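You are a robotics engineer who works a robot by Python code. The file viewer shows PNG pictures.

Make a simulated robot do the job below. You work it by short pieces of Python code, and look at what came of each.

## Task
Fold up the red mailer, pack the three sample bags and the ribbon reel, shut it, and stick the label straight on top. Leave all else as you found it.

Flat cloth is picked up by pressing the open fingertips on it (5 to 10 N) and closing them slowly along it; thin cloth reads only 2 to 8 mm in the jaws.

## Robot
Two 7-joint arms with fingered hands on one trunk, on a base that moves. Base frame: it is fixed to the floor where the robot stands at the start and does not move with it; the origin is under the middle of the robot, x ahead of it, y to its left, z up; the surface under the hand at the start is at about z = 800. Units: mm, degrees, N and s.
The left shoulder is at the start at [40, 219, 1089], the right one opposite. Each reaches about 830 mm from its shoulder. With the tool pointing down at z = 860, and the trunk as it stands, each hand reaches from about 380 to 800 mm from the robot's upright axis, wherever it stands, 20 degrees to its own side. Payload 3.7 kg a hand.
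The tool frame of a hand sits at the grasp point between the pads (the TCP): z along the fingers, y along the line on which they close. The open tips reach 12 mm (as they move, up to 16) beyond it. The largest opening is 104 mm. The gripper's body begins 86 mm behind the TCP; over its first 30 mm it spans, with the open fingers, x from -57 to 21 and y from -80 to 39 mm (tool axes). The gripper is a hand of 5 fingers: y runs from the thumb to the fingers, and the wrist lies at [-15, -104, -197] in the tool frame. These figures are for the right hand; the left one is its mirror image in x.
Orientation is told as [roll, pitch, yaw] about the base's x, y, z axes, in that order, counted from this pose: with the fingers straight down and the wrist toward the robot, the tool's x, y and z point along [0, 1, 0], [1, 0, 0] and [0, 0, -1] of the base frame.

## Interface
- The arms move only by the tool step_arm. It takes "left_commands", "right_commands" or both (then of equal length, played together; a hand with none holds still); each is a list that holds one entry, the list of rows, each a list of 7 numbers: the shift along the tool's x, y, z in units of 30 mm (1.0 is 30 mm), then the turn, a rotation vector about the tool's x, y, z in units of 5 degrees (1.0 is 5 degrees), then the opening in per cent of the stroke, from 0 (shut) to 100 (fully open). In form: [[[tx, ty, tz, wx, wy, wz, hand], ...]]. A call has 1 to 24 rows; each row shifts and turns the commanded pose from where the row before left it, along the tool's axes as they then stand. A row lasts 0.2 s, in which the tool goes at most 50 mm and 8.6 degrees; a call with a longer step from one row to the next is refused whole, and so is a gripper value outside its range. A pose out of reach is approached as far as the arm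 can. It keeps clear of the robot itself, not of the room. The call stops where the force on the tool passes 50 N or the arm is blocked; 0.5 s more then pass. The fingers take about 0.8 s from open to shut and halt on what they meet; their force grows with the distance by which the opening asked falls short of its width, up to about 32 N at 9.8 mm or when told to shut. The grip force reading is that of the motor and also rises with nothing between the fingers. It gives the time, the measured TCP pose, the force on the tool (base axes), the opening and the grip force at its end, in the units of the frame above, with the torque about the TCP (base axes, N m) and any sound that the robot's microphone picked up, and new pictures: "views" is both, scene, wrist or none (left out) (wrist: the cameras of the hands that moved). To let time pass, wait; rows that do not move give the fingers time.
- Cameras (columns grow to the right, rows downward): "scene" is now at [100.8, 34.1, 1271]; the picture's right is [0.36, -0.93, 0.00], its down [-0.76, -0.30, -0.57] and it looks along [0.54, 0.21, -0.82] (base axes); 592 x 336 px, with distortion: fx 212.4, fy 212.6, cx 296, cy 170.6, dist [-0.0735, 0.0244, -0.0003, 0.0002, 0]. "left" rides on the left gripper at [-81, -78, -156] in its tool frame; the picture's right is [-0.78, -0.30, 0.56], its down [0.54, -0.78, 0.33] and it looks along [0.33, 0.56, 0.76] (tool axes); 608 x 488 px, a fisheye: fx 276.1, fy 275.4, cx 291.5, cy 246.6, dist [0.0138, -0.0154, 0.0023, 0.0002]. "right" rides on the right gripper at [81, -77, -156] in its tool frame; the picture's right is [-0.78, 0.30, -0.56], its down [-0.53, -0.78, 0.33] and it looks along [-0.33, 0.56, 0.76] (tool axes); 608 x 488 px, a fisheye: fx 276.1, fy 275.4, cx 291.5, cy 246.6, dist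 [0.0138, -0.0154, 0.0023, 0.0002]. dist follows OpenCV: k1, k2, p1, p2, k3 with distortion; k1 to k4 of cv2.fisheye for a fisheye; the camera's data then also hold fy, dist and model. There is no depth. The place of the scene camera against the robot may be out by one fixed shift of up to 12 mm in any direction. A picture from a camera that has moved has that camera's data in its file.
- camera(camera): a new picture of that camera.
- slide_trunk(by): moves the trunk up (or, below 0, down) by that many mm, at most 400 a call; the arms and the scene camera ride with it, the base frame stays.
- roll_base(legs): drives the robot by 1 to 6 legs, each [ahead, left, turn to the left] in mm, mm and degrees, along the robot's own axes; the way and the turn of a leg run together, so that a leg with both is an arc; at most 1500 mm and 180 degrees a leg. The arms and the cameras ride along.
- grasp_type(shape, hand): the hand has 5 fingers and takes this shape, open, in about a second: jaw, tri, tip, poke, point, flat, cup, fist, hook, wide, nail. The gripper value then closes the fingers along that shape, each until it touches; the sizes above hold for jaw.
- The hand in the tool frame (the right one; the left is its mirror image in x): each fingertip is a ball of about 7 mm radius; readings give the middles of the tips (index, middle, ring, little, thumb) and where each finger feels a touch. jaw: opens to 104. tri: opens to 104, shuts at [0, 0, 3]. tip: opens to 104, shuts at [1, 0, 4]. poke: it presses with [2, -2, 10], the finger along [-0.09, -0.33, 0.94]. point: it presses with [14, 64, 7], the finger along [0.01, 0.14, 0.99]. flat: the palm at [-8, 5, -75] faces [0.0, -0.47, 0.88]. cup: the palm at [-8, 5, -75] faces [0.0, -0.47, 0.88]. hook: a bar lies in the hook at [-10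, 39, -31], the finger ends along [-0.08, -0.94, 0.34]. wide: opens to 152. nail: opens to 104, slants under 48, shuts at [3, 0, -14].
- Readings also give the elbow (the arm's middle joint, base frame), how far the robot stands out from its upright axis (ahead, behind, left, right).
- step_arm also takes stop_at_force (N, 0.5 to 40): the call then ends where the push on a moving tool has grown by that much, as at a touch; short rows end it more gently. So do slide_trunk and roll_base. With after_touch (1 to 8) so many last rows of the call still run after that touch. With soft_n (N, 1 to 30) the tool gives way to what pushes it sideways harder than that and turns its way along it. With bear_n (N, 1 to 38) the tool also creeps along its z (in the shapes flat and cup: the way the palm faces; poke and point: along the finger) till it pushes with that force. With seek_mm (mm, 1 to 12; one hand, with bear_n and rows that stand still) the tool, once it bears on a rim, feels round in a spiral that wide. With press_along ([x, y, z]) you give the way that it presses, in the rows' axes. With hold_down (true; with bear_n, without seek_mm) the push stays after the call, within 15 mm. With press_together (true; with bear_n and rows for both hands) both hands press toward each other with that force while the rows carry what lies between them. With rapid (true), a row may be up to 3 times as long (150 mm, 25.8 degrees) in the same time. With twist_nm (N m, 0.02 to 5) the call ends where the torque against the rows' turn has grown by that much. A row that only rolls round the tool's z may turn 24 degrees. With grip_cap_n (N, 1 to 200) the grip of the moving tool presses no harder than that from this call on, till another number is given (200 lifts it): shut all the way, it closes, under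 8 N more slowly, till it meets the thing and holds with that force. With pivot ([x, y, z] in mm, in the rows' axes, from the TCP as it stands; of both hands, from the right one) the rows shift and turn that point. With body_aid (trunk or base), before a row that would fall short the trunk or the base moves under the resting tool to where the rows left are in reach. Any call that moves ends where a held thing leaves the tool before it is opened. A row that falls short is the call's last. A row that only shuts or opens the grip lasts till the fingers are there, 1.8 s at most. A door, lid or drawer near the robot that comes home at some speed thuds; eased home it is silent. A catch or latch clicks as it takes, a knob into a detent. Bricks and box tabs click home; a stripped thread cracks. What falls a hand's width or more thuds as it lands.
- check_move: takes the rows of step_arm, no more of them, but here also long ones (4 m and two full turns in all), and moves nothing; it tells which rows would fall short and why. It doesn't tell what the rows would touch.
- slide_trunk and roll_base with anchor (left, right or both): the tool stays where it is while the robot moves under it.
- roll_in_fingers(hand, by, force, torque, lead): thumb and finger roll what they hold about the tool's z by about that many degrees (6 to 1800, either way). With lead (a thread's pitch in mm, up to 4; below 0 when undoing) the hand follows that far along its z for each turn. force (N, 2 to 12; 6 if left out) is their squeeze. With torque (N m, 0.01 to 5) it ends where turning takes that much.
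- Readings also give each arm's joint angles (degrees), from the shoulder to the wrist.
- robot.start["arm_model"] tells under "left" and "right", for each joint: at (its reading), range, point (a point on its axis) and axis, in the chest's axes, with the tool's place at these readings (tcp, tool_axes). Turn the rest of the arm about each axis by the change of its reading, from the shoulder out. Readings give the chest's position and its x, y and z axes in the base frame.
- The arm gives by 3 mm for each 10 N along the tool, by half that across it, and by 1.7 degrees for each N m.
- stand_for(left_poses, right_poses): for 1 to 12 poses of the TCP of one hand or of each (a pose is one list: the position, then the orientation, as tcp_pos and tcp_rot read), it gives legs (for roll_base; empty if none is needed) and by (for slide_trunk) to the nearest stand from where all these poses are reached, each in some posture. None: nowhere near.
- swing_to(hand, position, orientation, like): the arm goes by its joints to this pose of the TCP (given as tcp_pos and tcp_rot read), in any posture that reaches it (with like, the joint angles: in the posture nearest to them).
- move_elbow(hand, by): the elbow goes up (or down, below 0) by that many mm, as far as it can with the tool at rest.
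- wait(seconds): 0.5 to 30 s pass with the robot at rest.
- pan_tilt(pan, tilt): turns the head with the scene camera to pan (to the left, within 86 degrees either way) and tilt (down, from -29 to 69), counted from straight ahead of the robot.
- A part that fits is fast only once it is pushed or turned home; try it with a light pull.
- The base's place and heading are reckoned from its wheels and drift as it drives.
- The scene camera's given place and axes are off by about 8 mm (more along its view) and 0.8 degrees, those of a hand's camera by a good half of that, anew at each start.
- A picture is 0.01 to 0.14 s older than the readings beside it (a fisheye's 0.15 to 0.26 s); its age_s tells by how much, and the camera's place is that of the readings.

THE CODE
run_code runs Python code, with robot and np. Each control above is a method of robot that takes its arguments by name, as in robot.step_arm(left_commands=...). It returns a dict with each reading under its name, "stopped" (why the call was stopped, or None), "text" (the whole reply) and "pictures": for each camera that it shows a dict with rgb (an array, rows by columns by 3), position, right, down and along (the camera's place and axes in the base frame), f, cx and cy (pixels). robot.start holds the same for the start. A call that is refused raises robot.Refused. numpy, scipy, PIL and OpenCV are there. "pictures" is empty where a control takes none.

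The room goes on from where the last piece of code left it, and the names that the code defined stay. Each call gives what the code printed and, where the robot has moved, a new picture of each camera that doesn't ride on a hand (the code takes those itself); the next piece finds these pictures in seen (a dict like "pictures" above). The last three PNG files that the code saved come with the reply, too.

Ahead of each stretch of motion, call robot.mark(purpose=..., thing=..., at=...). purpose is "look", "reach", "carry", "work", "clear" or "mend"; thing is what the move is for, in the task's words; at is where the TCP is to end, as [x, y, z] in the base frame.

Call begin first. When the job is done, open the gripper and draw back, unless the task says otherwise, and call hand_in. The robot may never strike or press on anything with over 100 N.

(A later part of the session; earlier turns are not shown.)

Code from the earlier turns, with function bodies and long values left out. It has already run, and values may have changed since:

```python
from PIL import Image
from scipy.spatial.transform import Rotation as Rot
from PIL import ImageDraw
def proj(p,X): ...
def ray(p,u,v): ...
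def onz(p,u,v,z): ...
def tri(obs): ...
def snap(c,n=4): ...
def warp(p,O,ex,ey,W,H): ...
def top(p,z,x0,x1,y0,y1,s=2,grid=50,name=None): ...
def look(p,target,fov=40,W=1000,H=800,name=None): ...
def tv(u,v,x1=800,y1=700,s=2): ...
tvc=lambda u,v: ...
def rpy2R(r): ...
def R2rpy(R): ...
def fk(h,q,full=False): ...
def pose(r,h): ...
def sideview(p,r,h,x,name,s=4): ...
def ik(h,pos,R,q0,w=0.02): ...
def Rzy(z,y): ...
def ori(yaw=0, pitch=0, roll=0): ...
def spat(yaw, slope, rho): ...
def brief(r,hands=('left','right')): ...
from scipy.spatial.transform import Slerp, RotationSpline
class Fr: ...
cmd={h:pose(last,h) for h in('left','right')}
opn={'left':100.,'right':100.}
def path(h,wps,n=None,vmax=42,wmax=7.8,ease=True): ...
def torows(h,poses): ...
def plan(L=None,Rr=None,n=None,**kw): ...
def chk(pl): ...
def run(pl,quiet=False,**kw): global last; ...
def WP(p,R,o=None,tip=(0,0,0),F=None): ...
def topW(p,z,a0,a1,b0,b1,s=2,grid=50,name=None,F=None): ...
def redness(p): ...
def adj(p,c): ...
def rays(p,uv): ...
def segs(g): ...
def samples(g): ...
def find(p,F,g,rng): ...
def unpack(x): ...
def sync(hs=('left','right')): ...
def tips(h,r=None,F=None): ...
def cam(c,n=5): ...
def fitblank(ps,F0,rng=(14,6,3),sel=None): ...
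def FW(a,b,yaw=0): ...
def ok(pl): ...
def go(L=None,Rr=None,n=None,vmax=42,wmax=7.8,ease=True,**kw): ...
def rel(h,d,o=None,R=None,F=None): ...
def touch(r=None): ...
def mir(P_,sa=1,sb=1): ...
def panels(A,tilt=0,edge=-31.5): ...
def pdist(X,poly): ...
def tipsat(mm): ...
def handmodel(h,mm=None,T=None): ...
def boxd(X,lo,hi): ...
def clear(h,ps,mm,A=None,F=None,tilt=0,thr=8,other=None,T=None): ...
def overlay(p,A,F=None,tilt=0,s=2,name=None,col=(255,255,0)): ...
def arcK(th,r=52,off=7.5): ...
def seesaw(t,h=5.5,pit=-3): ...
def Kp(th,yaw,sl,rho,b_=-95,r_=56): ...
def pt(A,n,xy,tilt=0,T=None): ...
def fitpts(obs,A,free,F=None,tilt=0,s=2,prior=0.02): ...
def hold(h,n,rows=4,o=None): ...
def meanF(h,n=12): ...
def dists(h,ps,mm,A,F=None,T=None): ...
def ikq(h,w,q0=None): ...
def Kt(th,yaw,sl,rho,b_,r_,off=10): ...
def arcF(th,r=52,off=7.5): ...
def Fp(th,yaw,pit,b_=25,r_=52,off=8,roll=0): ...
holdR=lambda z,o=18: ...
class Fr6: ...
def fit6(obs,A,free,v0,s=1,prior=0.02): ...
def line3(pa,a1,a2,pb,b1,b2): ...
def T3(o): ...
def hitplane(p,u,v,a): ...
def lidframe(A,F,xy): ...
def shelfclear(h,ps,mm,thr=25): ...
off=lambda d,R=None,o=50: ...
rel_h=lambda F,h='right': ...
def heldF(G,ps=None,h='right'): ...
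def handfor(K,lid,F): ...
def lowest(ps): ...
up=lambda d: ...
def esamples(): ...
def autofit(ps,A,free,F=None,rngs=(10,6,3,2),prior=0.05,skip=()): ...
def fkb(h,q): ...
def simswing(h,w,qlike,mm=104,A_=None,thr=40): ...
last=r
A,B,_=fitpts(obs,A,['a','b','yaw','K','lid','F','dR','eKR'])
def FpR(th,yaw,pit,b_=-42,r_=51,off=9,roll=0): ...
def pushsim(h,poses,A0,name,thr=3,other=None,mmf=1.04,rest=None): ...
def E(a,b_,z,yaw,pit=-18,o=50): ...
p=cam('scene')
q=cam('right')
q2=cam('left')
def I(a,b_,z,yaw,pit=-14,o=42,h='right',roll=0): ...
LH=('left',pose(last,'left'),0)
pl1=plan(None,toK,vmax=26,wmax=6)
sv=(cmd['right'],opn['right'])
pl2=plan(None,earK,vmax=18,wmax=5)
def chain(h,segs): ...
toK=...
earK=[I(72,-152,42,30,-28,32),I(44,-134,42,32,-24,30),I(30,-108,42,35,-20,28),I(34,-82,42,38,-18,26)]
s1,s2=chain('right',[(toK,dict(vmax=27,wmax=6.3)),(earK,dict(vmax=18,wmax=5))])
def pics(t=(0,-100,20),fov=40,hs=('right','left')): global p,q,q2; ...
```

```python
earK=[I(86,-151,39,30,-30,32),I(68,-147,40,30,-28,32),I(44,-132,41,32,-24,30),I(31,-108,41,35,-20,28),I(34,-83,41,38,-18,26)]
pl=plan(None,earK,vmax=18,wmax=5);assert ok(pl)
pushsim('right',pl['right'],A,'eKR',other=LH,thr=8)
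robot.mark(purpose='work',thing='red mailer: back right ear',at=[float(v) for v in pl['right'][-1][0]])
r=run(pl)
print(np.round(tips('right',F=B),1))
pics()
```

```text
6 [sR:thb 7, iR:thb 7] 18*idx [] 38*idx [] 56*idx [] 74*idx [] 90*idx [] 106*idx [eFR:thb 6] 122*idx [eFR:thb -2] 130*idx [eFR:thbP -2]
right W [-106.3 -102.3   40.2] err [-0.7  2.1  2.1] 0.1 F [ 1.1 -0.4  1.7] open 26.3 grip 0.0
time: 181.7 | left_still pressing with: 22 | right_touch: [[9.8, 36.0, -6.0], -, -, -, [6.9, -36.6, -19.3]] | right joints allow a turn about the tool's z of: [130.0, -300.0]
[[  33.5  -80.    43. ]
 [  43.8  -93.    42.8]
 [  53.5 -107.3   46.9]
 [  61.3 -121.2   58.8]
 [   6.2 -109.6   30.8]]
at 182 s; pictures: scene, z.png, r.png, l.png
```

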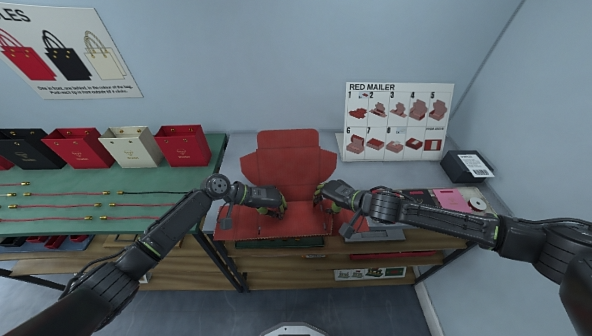

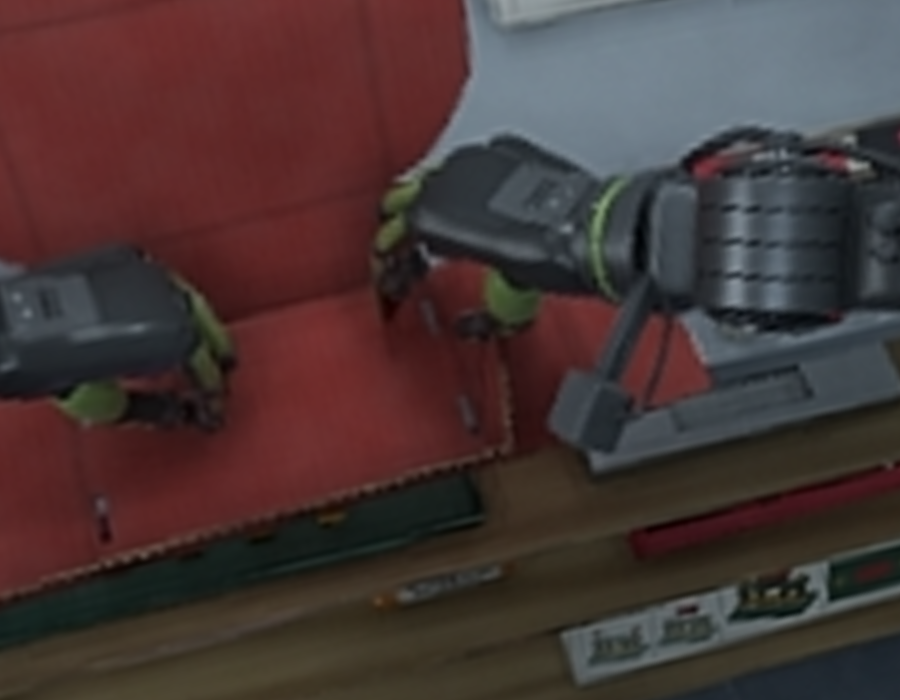

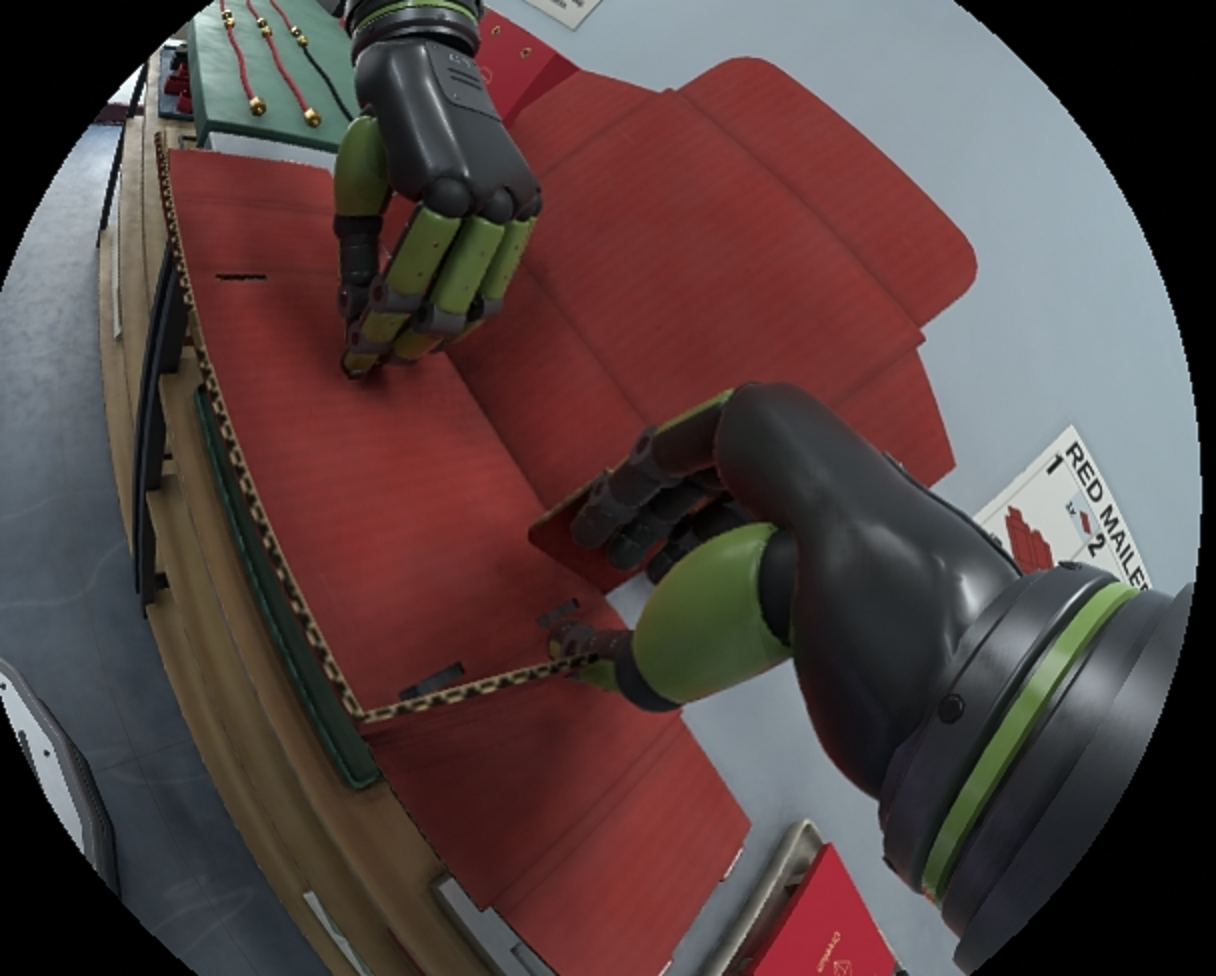

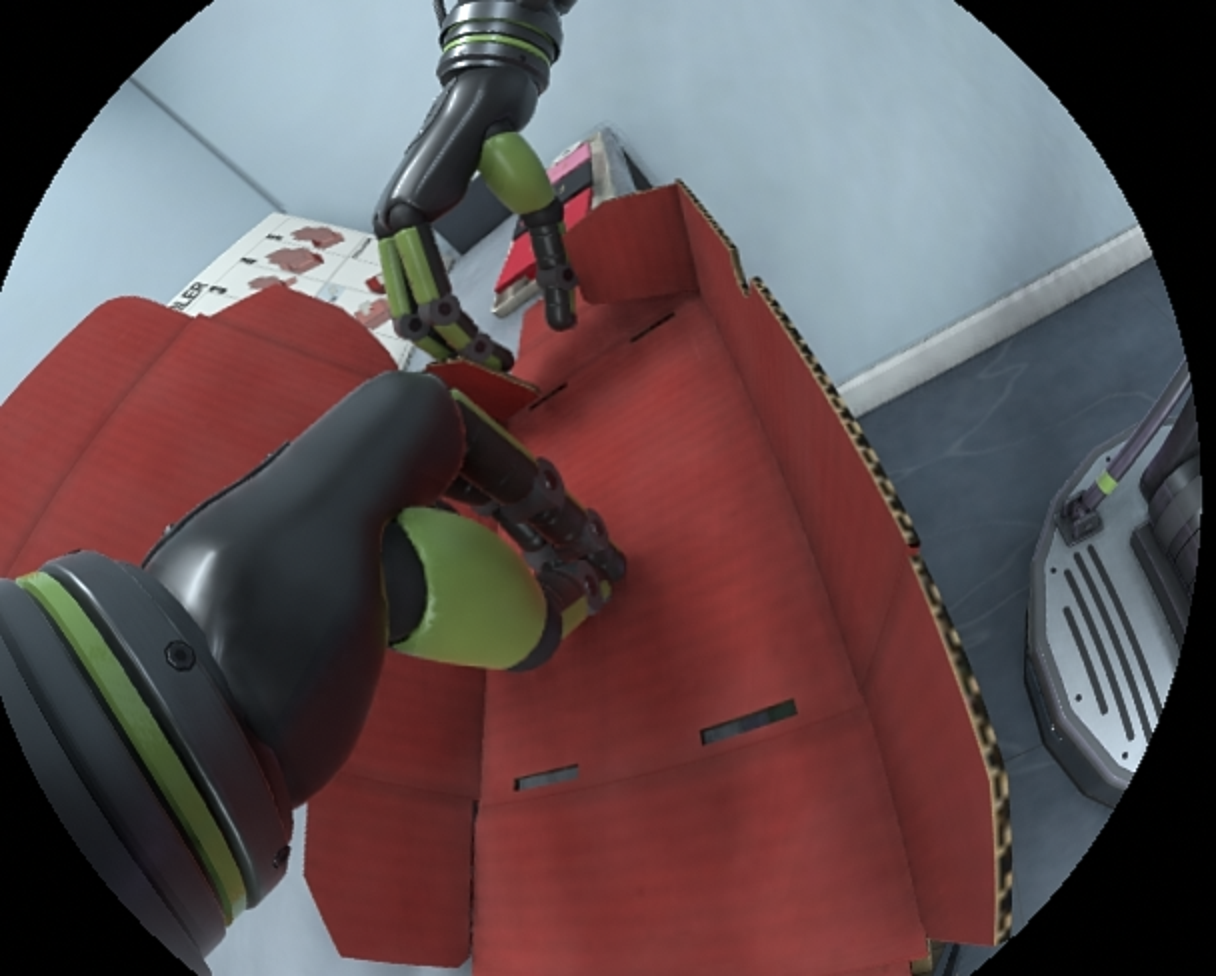

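```python
from scipy.optimize import minimize
def flapchain(th):
    a=np.cumsum(th);Ls=[63,6,64];P=[np.array([108.5,-0.8])]
    for l,t in zip(Ls,a): P.append(P[-1]+l*np.array([np.cos(t),np.sin(t)]))
    return np.array(P)   # (|b|,z)
def flapsim(h,poses,th0=(0,0,0),mx0=None,kk=(1,1,1),sub=6,mmf=1.04,start=None,verbose=True,extra=None,plot=None,model='lin'):
    sg=-1 if h=='right' else 1
    th=np.radians(np.array(th0,float));mx=th.copy() if mx0 is None else np.radians(np.array(mx0,float));prev=start or (cmd[h][0],cmd[h][1],opn[h]);res=[]
    amax=np.array([67.5,64,62.5]);kk=np.array(kk,float)
    for p_ in poses:
        sl=Slerp([0,1],Rot.from_matrix([prev[1],p_[1]]))
        for t in np.arange(1,sub+1)/sub:
            N_,X,r=handmodel(h,(prev[2]*(1-t)+p_[2]*t)*mmf);X=B.inv(prev[0]*(1-t)+p_[0]*t+X@sl(t).as_matrix().T)
            Y=np.c_[sg*X[:,1],X[:,2]];da=np.maximum(np.abs(X[:,0])[:,None]-amax[None],0)
            def pen(th):
                P=flapchain(th);d=P[1:]-P[:-1];u=np.clip(((Y[:,None]-P[None,:-1])*d[None]).sum(2)/(d*d).sum(1),0,1)
                D=np.sqrt(((Y[:,None]-(P[None,:-1]+u[...,None]*d[None]))**2).sum(2)+da**2)
                return np.maximum(r[:,None]+1.5-D,0),P
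            def En(th):
                m=np.maximum(mx,th);pe,P=pen(th)
                if model=='lin': e=np.where(th<mx,0.5*(th-0.53*mx)**2-0.5*(0.47*mx)**2+0.235*mx**2,0.235*th**2)
                else: e=np.where(th<mx,0.5*np.maximum(mx-th,0)**2*1.0-0.6*(mx-th)*1.0*(1)+0.6*mx,0.6*th)
                return (kk*e).sum()+0.02*(pe**2).sum()+0.02*(np.minimum(P[1:,1]+np.array([0.8,0.8,3.5]),0)**2).sum()+20*(np.maximum(th-np.radians([100,135,135]),0)**2).sum()+20*(np.minimum(th,0)**2).sum()+0.05*((th-th_)**2).sum()
            th_=th.copy();th=minimize(En,th,method='L-BFGS-B',bounds=[(x-0.12,x+0.12) for x in th]).x;mx=np.maximum(mx,th)
        pe,P=pen(th);prev=p_;o,s,i=np.degrees(th);res.append((o,s,i,P,Y,r))
        c=sorted({N_[j]+'/'+'osi'[k] for j,k in zip(*np.nonzero(pe>0.02))})
        if verbose: print(f"o{o:.0f} s{s:.0f} i{i:.0f} tip({P[-1,0]:.0f},{P[-1,1]:.0f}) pen{pe.max():.1f}",c,'|',extra(p_,(o,s,i)) if extra else '')
    if plot:
        n=len(res);cols=6;rows=(n+cols-1)//cols;im=Image.new('RGB',(cols*260,rows*210),'white');d=ImageDraw.Draw(im)
        for k,(o,s,i,P,Y,r) in enumerate(res):
            ox,oy=(k%cols)*260,(k//cols)*210;f=lambda y:(ox+(y[0]+10)*0.8,oy+170-y[1]*0.8)
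            for y,rr in zip(Y,r):
                if y[0]<315 and y[1]<210 and y[1]>-50: c=f(y);d.ellipse([c[0]-rr*.8,c[1]-rr*.8,c[0]+rr*.8,c[1]+rr*.8],outline=(0,120,0))
            d.line([f((0,0)),f((108.5,0))],fill='red',width=2);d.line([f(x) for x in P],fill='red',width=2);d.line([f((105,2)),f((105,60))],fill='blue');d.text((ox+3,oy+3),str(k),fill='black')
        im.save(plot)
    return np.degrees(th),np.degrees(mx)
def M(a,b_,z,yaw,pit,o=100,h='right',roll=0,k=1):
    t=tipsat(o*1.04)[k]*([-1,1,1] if h=='left' else 1)
    return WP([a,b_,z],ori(yaw,pit,roll),o,t,B)
A['eKR']=70
def ex(p_,t,h='right'):
    A1=dict(A,oR=t[0],sR=t[1],iR=t[2]) if h=='right' else dict(A,oL=t[0],sL=t[1],iL=t[2])
    return ', '.join(s for s in clear(h,p_,p_[2]*1.04,A1,thr=8,other=LH).split(', ') if s and s[0] not in 'osi' or s.startswith('other'))
out=[M(48,-112,54,36,-18,26),M(30,-160,66,34,-22,32),M(-30,-190,62,30,-30,60),M(-84,-196,30,26,-40,95),M(-88,-196,-8,25,-45,100),M(-72,-196,-19,25,-45,100),M(-58,-196,-19,25,-45,100)]
lift=[M(-55,-197,8,28,-45),M(-48,-190,45,38,-42),M(-38,-170,78,54,-38),M(-22,-140,100,72,-35),M(-8,-105,108,86,-33,90)]
over=[M(-5,-72,98,90,-32,75),M(-5,-52,76,90,-28,58),M(-5,-60,50,90,-16,45),M(-5,-78,34,90,-8,25),M(-5,-92,30,90,-4,8)]
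s1,s2,s3=chain('right',[(out,dict(vmax=30)),(lift,dict(vmax=22,wmax=6)),(over,dict(vmax=16,wmax=5))])
print(len(s1),len(s2),len(s3))
for p_ in s1: print(np.round(B.inv(p_[0]+p_[1]@tipsat(p_[2]*1.04)[1])),clear('right',p_,p_[2]*1.04,A,thr=10,other=LH))
flapsim('right',s2+s3,start=s1[-1],extra=ex,plot='sim.png')
```

```text
14 15 13
[  47. -104.   49.] eFR:thb 6, eKR:ring -6
[  46. -125.   59.] eKR:mid -3
[  37. -148.   64.] eKR:idx 3
[  26. -165.   67.] 
[   9. -177.   67.] 
[ -12. -185.   65.] 
[ -32. -190.   62.] 
[ -52. -193.   56.] 
[ -71. -195.   46.] 
[ -83. -196.   33.] 
[ -86. -196.   15.] 
[ -88. -196.   -7.] 
[ -69. -196.  -19.] iR:lit 3
[ -58. -196.  -19.] table:ring 7, oR:idx 9, sR:idx 7, iR:lit -5
o6 s4 i4 tip(239,21) pen0.0 [] | table:ring 6
o14 s5 i4 tip(234,43) pen0.0 ['mid/i'] | 
o25 s6 i5 tip(222,67) pen0.1 ['idx/i'] | 
o34 s10 i8 tip(204,90) pen0.1 ['idx/i'] | 
o39 s13 i10 tip(190,101) pen0.0 ['idx/i'] | 
o45 s14 i11 tip(179,109) pen0.1 ['idx/i'] | 
o49 s17 i13 tip(166,115) pen0.1 ['idx/i'] | 
o51 s20 i16 tip(154,118) pen0.1 ['idx/i'] | 
o52 s23 i20 tip(143,119) pen0.1 ['idx/i'] | 
o53 s27 i23 tip(133,118) pen0.1 ['idx/i'] | 
o53 s31 i27 tip(125,115) pen0.1 ['idx/i'] | 
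o52 s34 i31 tip(118,112) pen0.1 ['idx/i'] | 
o51 s38 i35 tip(111,107) pen0.1 ['idx/i'] | 
o28 s21 i19 tip(192,93) pen0.0 [] | 
o28 s21 i19 tip(192,93) pen0.0 [] | 
o28 s21 i19 tip(192,93) pen0.0 [] | 
o35 s23 i20 tip(177,103) pen0.0 ['thb/i'] | 
o48 s23 i19 tip(153,116) pen0.1 ['thb/i', 'thb/s'] | 
o60 s21 i19 tip(129,123) pen0.1 ['thb/o', 'thb/s'] | 
o74 s21 i19 tip(100,124) pen0.3 ['thb/o'] | eFR:thb -1
o86 s19 i20 tip(75,120) pen0.8 ['idxP/i', 'lit/i', 'midP/i', 'thb/o'] | eFR:thb -3
o84 s6 i28 tip(85,124) pen2.8 ['litP/i', 'ringP/i', 'thb/o'] | eFR:thb -4
o82 s2 i35 tip(86,123) pen3.6 ['idxP/i', 'litP/i', 'midP/i', 'palm/i', 'ringP/i', 'thb/o'] | eFR:thb -4
o79 s-1 i48 tip(83,118) pen4.8 ['idxP/i', 'litP/i', 'midP/i', 'palm/i', 'ringP/i', 'thb/o'] | eFR:thb -5
o77 s-3 i58 tip(81,113) pen6.5 ['idxP/i', 'litP/i', 'midP/i', 'palm/i', 'ringP/i', 'thb/i', 'thb/o', 'thb/s'] | eFR:thb -6
o75 s-5 i65 tip(82,111) pen7.1 ['idxP/i', 'litP/i', 'midP/i', 'palm/i', 'ringP/i', 'thb/i', 'thb/o', 'thb/s'] | eFR:thb -6
o86 s8 i56 tip(57,100) pen9.5 ['idxP/i', 'lit/i', 'litP/i', 'midP/i', 'ringP/i', 'thb/o'] | eFR:thb -6
o87 s10 i53 tip(55,100) pen9.7 ['idxP/i', 'lit/i', 'litP/i', 'midP/i', 'ringP/i', 'thb/o'] | eFR:thb -6
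at 182 s; pictures: sim.png
```

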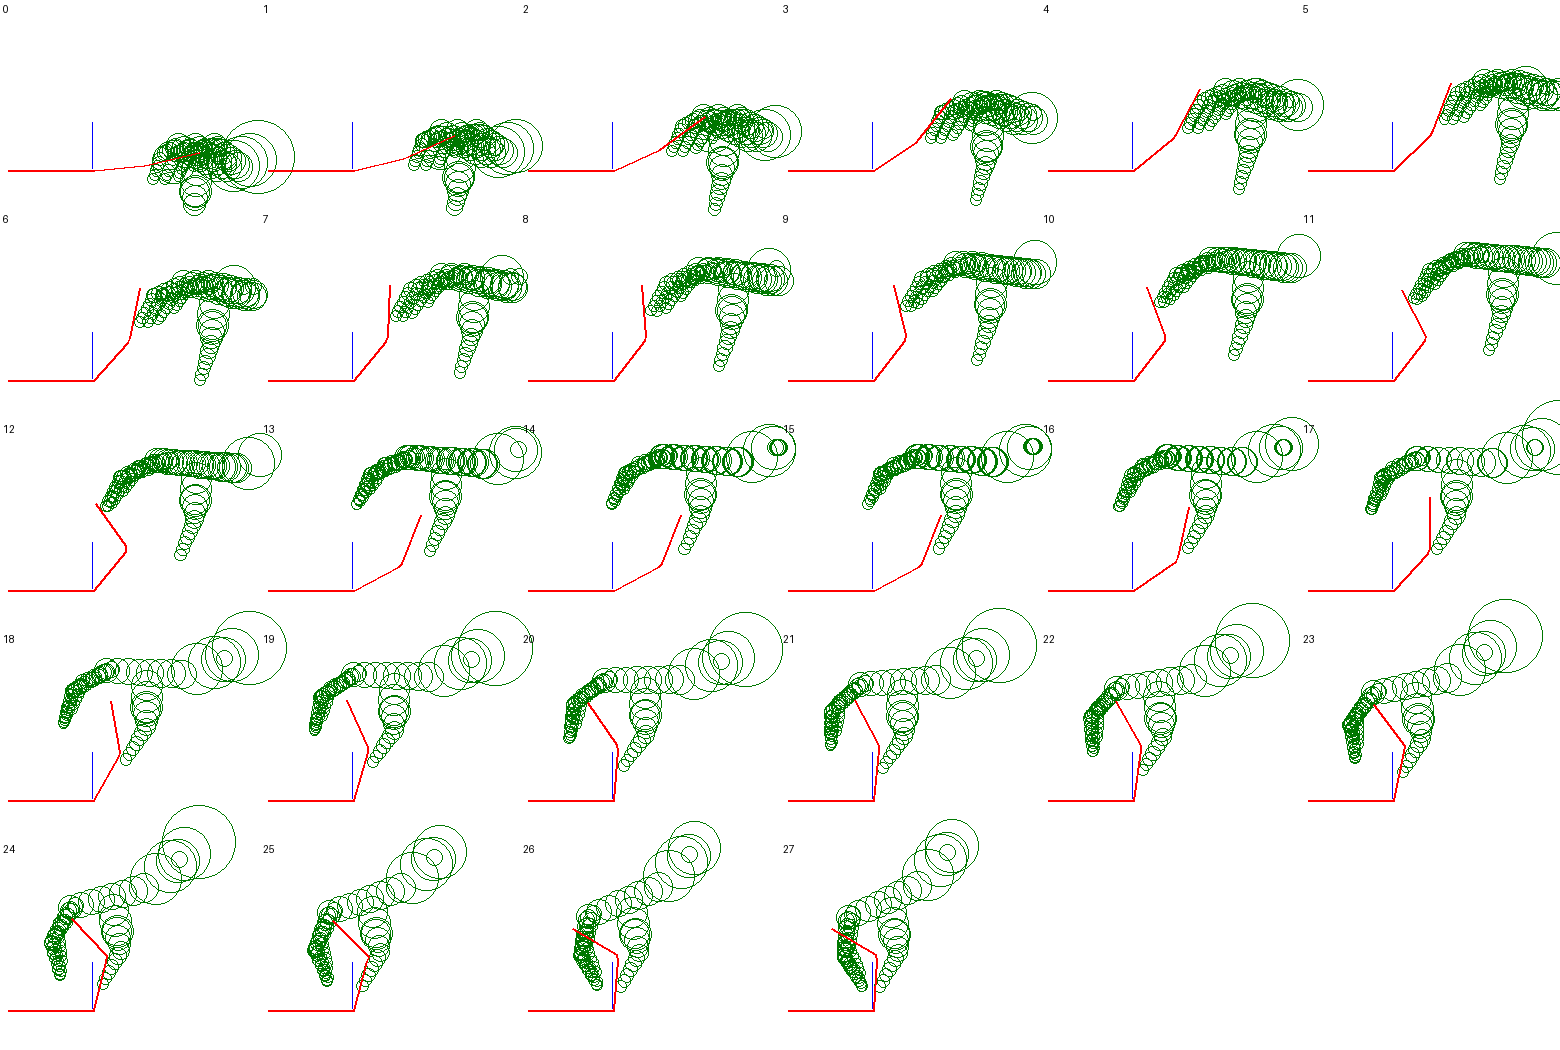

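```python
out=[M(48,-112,54,36,-18,26),M(30,-160,66,34,-22,32),M(-30,-188,62,28,-32,60),M(-84,-192,28,22,-43,95),M(-90,-192,-10,20,-48,100),M(-74,-192,-23,20,-48,100),M(-57,-192,-22,20,-48,100)]
lift=[M(-55,-193,8,22,-48,100),M(-50,-190,40,34,-48,85),M(-38,-178,66,52,-48,62),M(-22,-158,80,72,-48,48),M(-9,-132,82,86,-48,42)]
over=[M(-4,-112,81,90,-47,40),M(-4,-92,78,90,-44,40),M(-4,-70,66,90,-31,41),M(-4,-71,45,90,-15,32),M(-4,-82,33,90,-5,20),M(-4,-93,29,90,0,9)]
s1,s2,s3=chain('right',[(out,dict(vmax=30)),(lift,dict(vmax=22,wmax=6.5)),(over,dict(vmax=13,wmax=5))])
print(len(s1),len(s2),len(s3))
for p_ in s1: print(np.round(B.inv(p_[0]+p_[1]@tipsat(p_[2]*1.04)[1])),clear('right',p_,p_[2]*1.04,A,thr=10,other=LH))
flapsim('right',s2+s3,start=s1[-1],extra=ex,plot='sim.png')
flapsim('right',s2+s3,start=s1[-1],extra=None,plot='sim2.png',kk=(0.6,1,1),verbose=False)
flapsim('right',s2+s3,start=s1[-1],extra=None,plot='sim3.png',kk=(1,.6,.6),verbose=False)
```

```text
14 15 16
[  47. -104.   49.] eFR:thb 6, eKR:ring -6
[  45. -125.   59.] eKR:mid -3
[  36. -149.   64.] eKR:idx 3
[  25. -166.   67.] 
[   7. -177.   67.] 
[ -15. -185.   64.] 
[ -34. -189.   61.] 
[ -54. -190.   54.] 
[ -73. -191.   43.] 
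[ -84. -192.   30.] 
[ -88. -192.    9.] 
[ -90. -192.  -12.] 
[ -68. -192.  -23.] iR:lit 8
[ -57. -192.  -22.] table:ring 8, oR:idx 7, sR:idx 7, iR:lit -1
o4 s2 i2 tip(241,14) pen0.0 [] | table:ring 8
o13 s4 i3 tip(235,38) pen0.0 ['mid/i'] | 
o24 s4 i2 tip(226,61) pen0.1 ['idx/i'] | 
o33 s8 i5 tip(210,84) pen0.1 ['idx/i'] | 
o37 s12 i9 tip(196,96) pen0.1 ['idx/i'] | 
o40 s14 i12 tip(185,104) pen0.1 ['idx/i'] | 
o43 s16 i13 tip(178,108) pen0.0 ['idx/i'] | 
o46 s15 i12 tip(172,112) pen0.1 ['idx/i'] | 
o49 s16 i13 tip(165,115) pen0.1 ['idx/i'] | 
o51 s18 i15 tip(158,117) pen0.1 ['idx/i'] | 
o53 s20 i16 tip(150,119) pen0.1 ['idx/i'] | 
o56 s21 i17 tip(142,121) pen0.1 ['idx/i'] | 
o61 s22 i17 tip(130,123) pen0.2 ['idx/i'] | 
o67 s22 i17 tip(115,125) pen0.2 ['idx/i'] | 
o71 s22 i17 tip(108,125) pen0.2 ['idx/i'] | 
o74 s22 i16 tip(101,125) pen0.1 ['idx/i', 'mid/i'] | 
o82 s22 i16 tip(85,123) pen0.2 ['mid/i'] | 
o90 s22 i15 tip(68,119) pen0.3 ['mid/i'] | 
o98 s23 i15 tip(51,111) pen0.3 ['mid/i'] | eFR:thb 3
o100 s36 i23 tip(33,88) pen0.5 ['mid/i'] | eFR:thb -3
o80 s53 i48 tip(51,64) pen0.3 ['mid/i', 'thb/o'] | eFR:thb -4
o85 s54 i49 tip(46,57) pen0.3 ['mid/i', 'thb/o'] | eFR:thb -5
o86 s57 i51 tip(46,50) pen0.3 ['mid/i', 'thb/o'] | eFR:thb -5
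o87 s60 i55 tip(47,42) pen0.3 ['mid/i', 'thb/o'] | eFR:thb -4
o88 s63 i58 tip(50,34) pen0.3 ['mid/i', 'thb/o'] | eFR:thb -4
o88 s67 i62 tip(54,26) pen0.4 ['mid/i', 'thb/o'] | eFR:thb -4
o89 s70 i66 tip(59,19) pen0.5 ['mid/i', 'thb/o'] | eFR:thb -5
o90 s75 i71 tip(67,11) pen0.6 ['mid/i', 'thb/o'] | eFR:thb -5
o88 s79 i76 tip(76,6) pen0.7 ['mid/i', 'thb/o'] | eFR:thb -5
o88 s85 i84 tip(90,0) pen0.9 ['idx/i', 'mid/i', 'thb/o'] | eFR:thb -5
o88 s88 i87 tip(98,-1) pen1.0 ['idx/i', 'mid/i', 'thb/o'] | eFR:thb -5
at 182 s; pictures: sim.png, sim2.png, sim3.png
```

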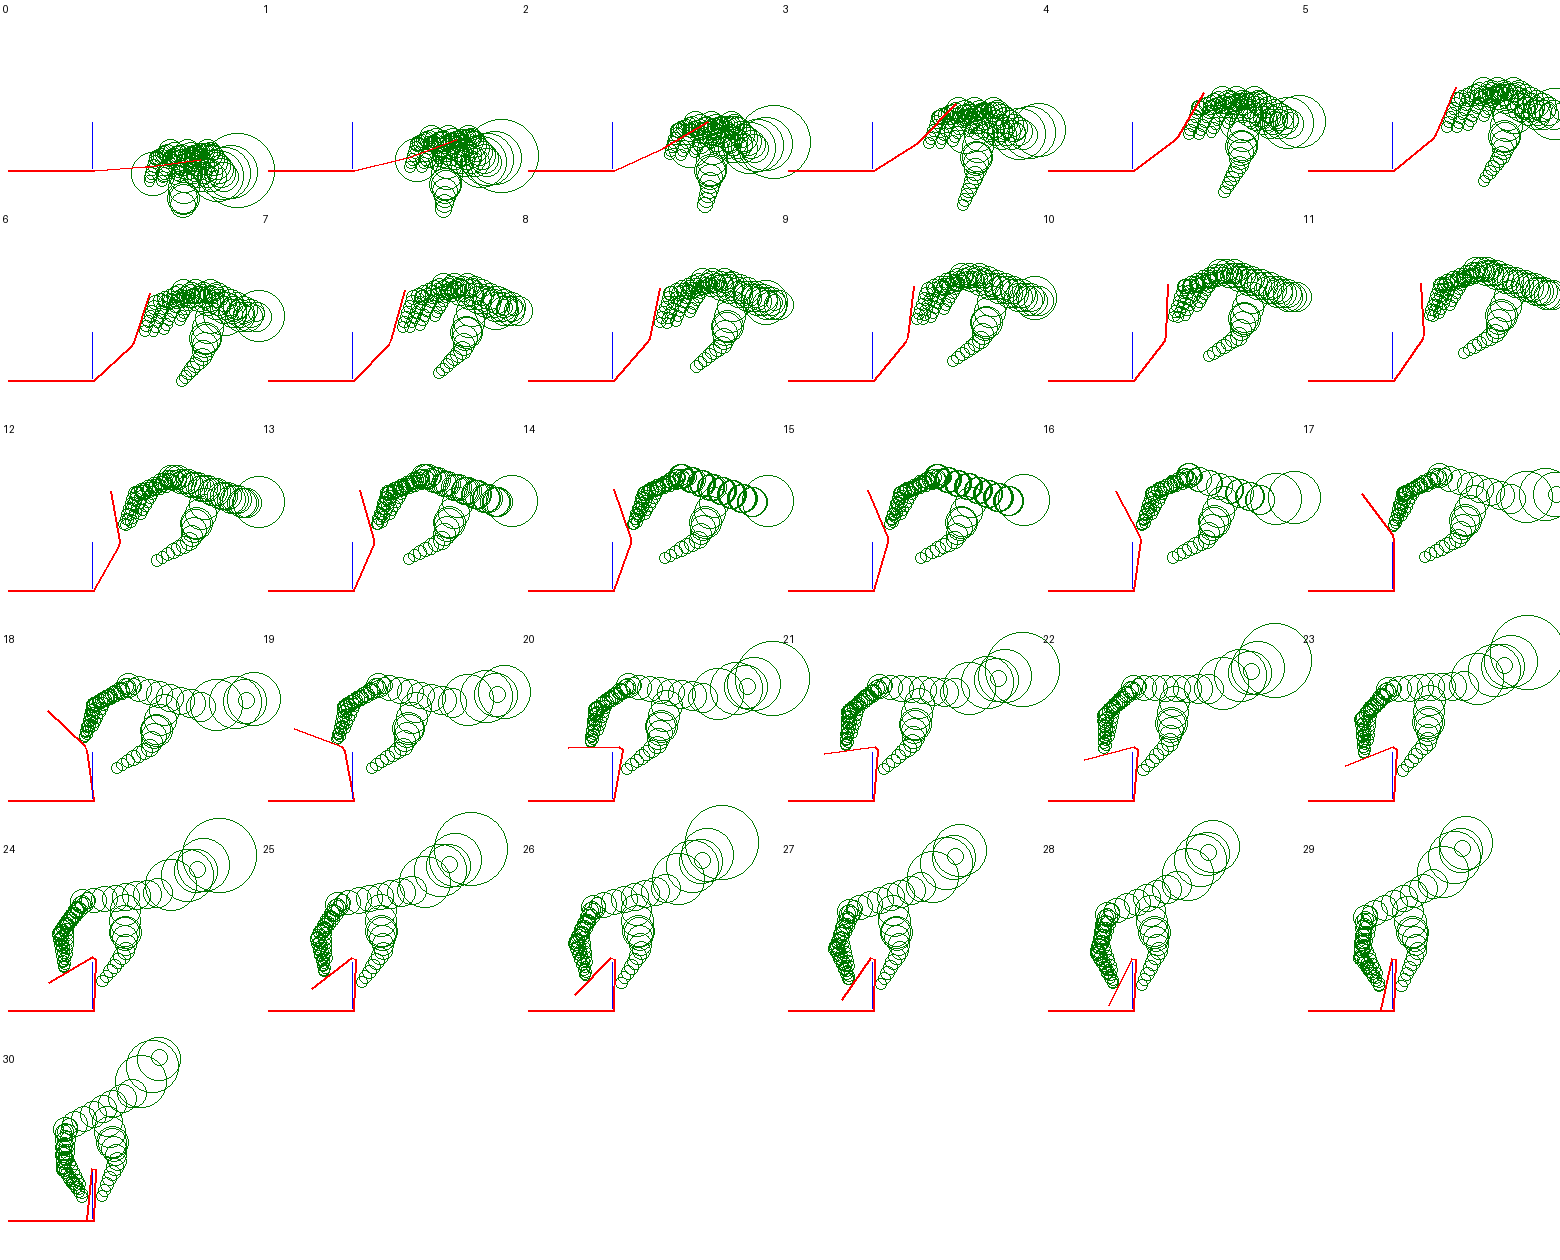

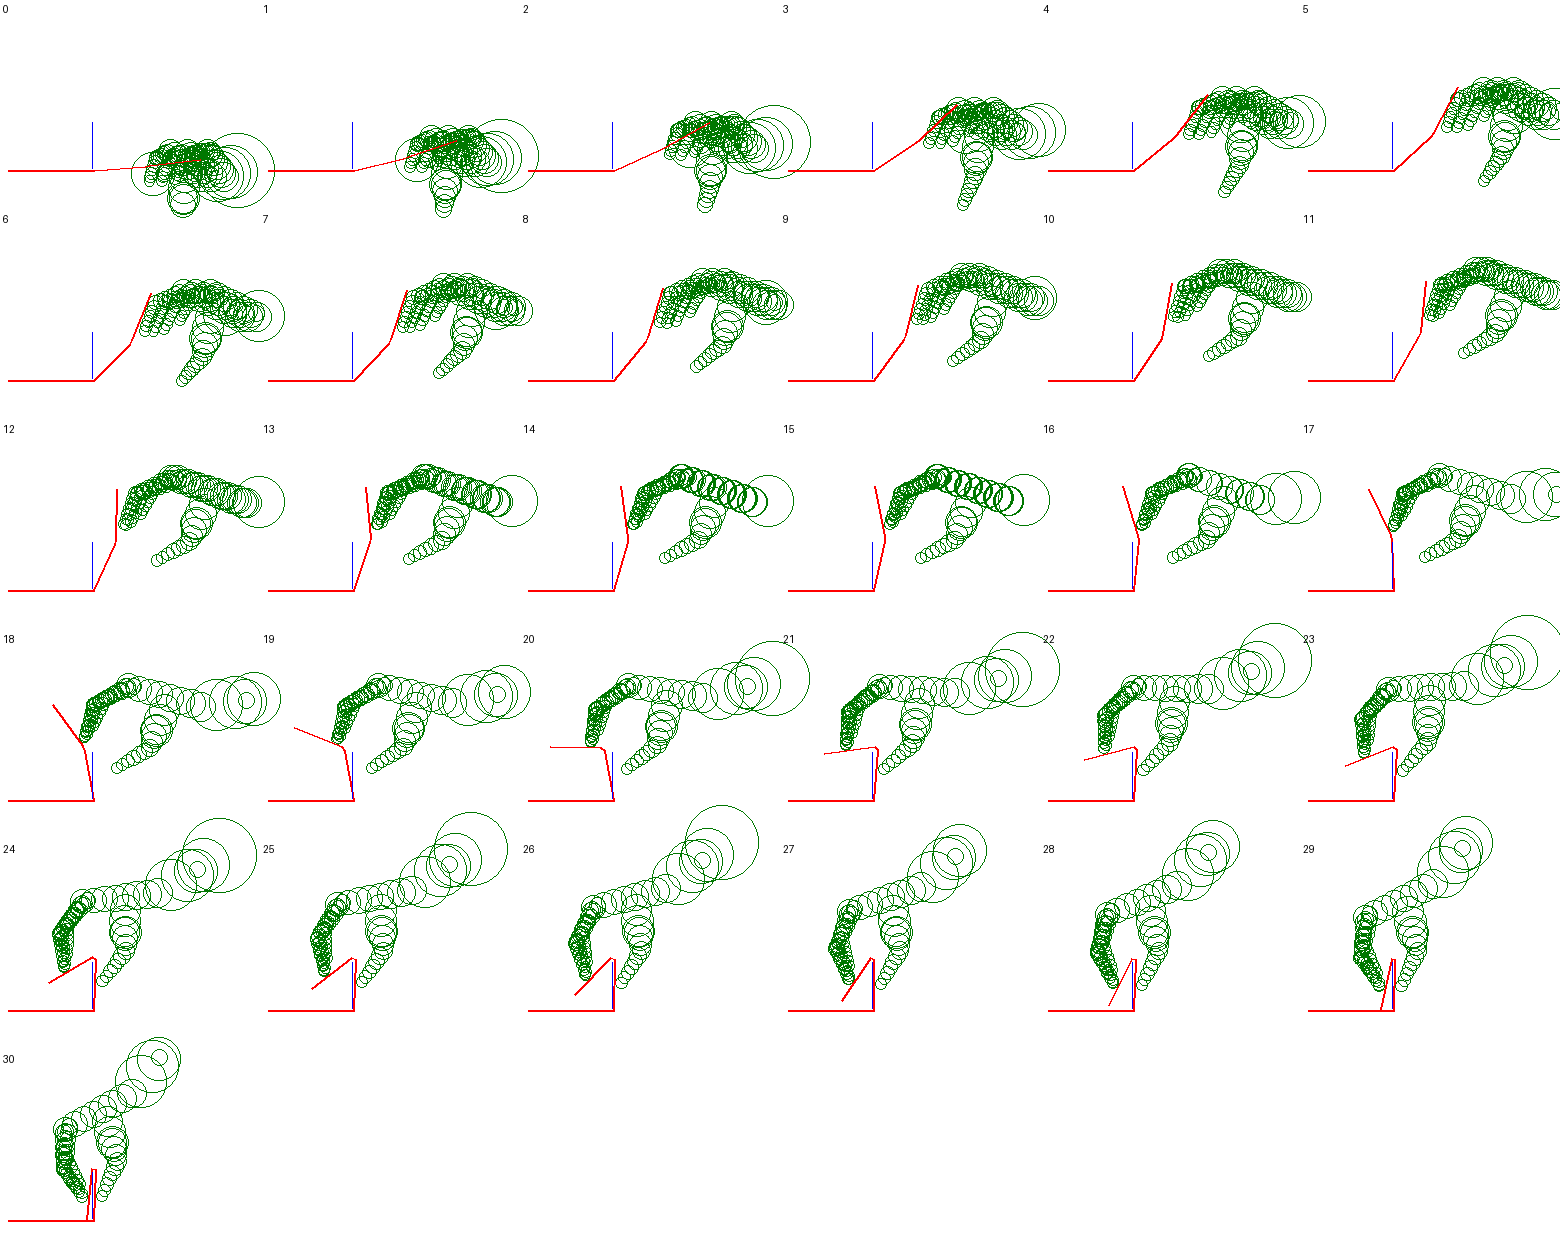

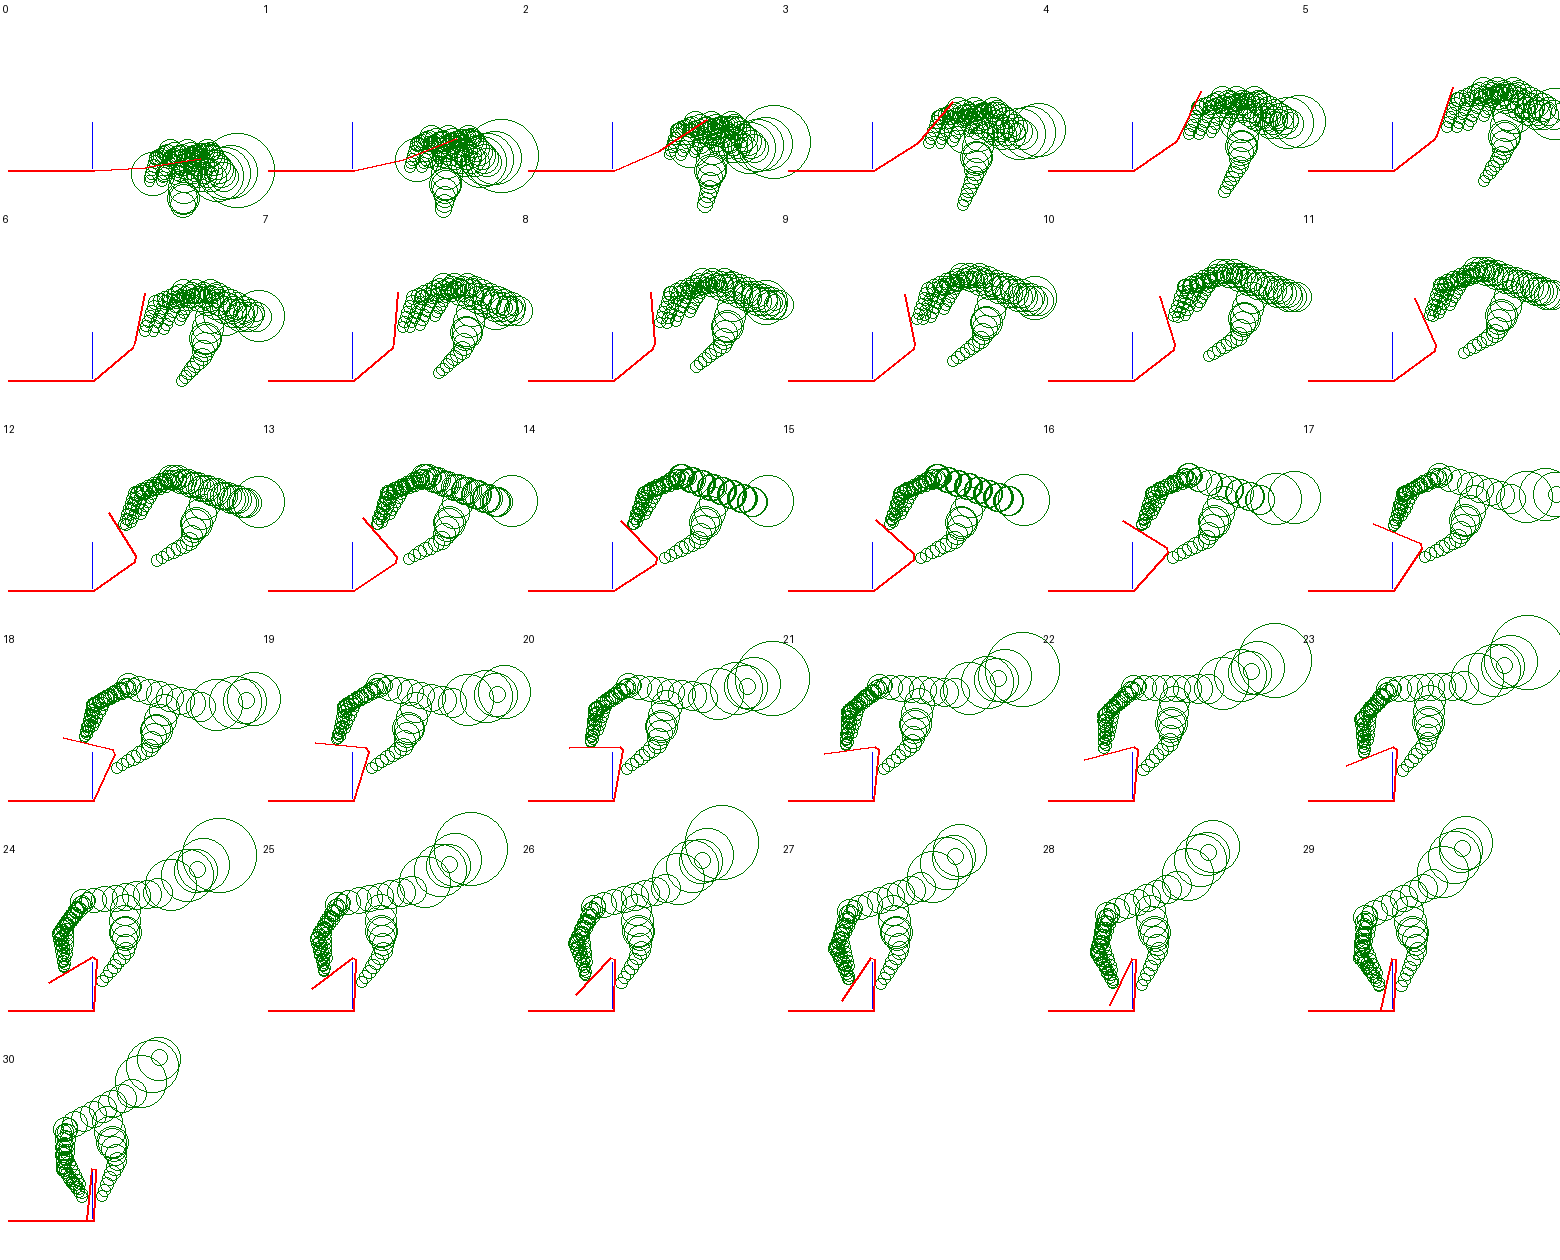

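```python
allp=s1+s2+s3
def okall(h,ps):
    k=int(np.ceil(len(ps)/23));sub=ps[k-1::k]
    if sub[-1] is not ps[-1]: sub=sub+[ps[-1]]
    return ok({h:sub})
assert okall('right',allp) and ok({'right':s1})
robot.mark(purpose='reach',thing='red mailer: right side flap',at=[float(v) for v in s1[-1][0]])
r=run({'right':s1})
print(np.round(tips('right',F=B),1))
pics((0,-140,10))
```

```text
right W [-225.3 -204.   -59.4] err [-0.9  0.2  3.5] 0.3 F [-0.8 -0.6 -0.3] open 104.0 grip 0.0
time: 185.5 | left_still pressing with: 22 | right_touch: [-, [-13.6, 71.0, -7.6], -, -, -] | right joints allow a turn about the tool's z of: [50.0, -210.0]
[[ -64.9 -176.3  -18.1]
 [ -58.2 -191.2  -18.4]
 [ -53.9 -208.7  -14.9]
 [ -64.4 -227.4   -4.1]
 [-138.1 -209.5 -104.7]]
at 185 s; pictures: scene, z.png, r.png, l.png
```

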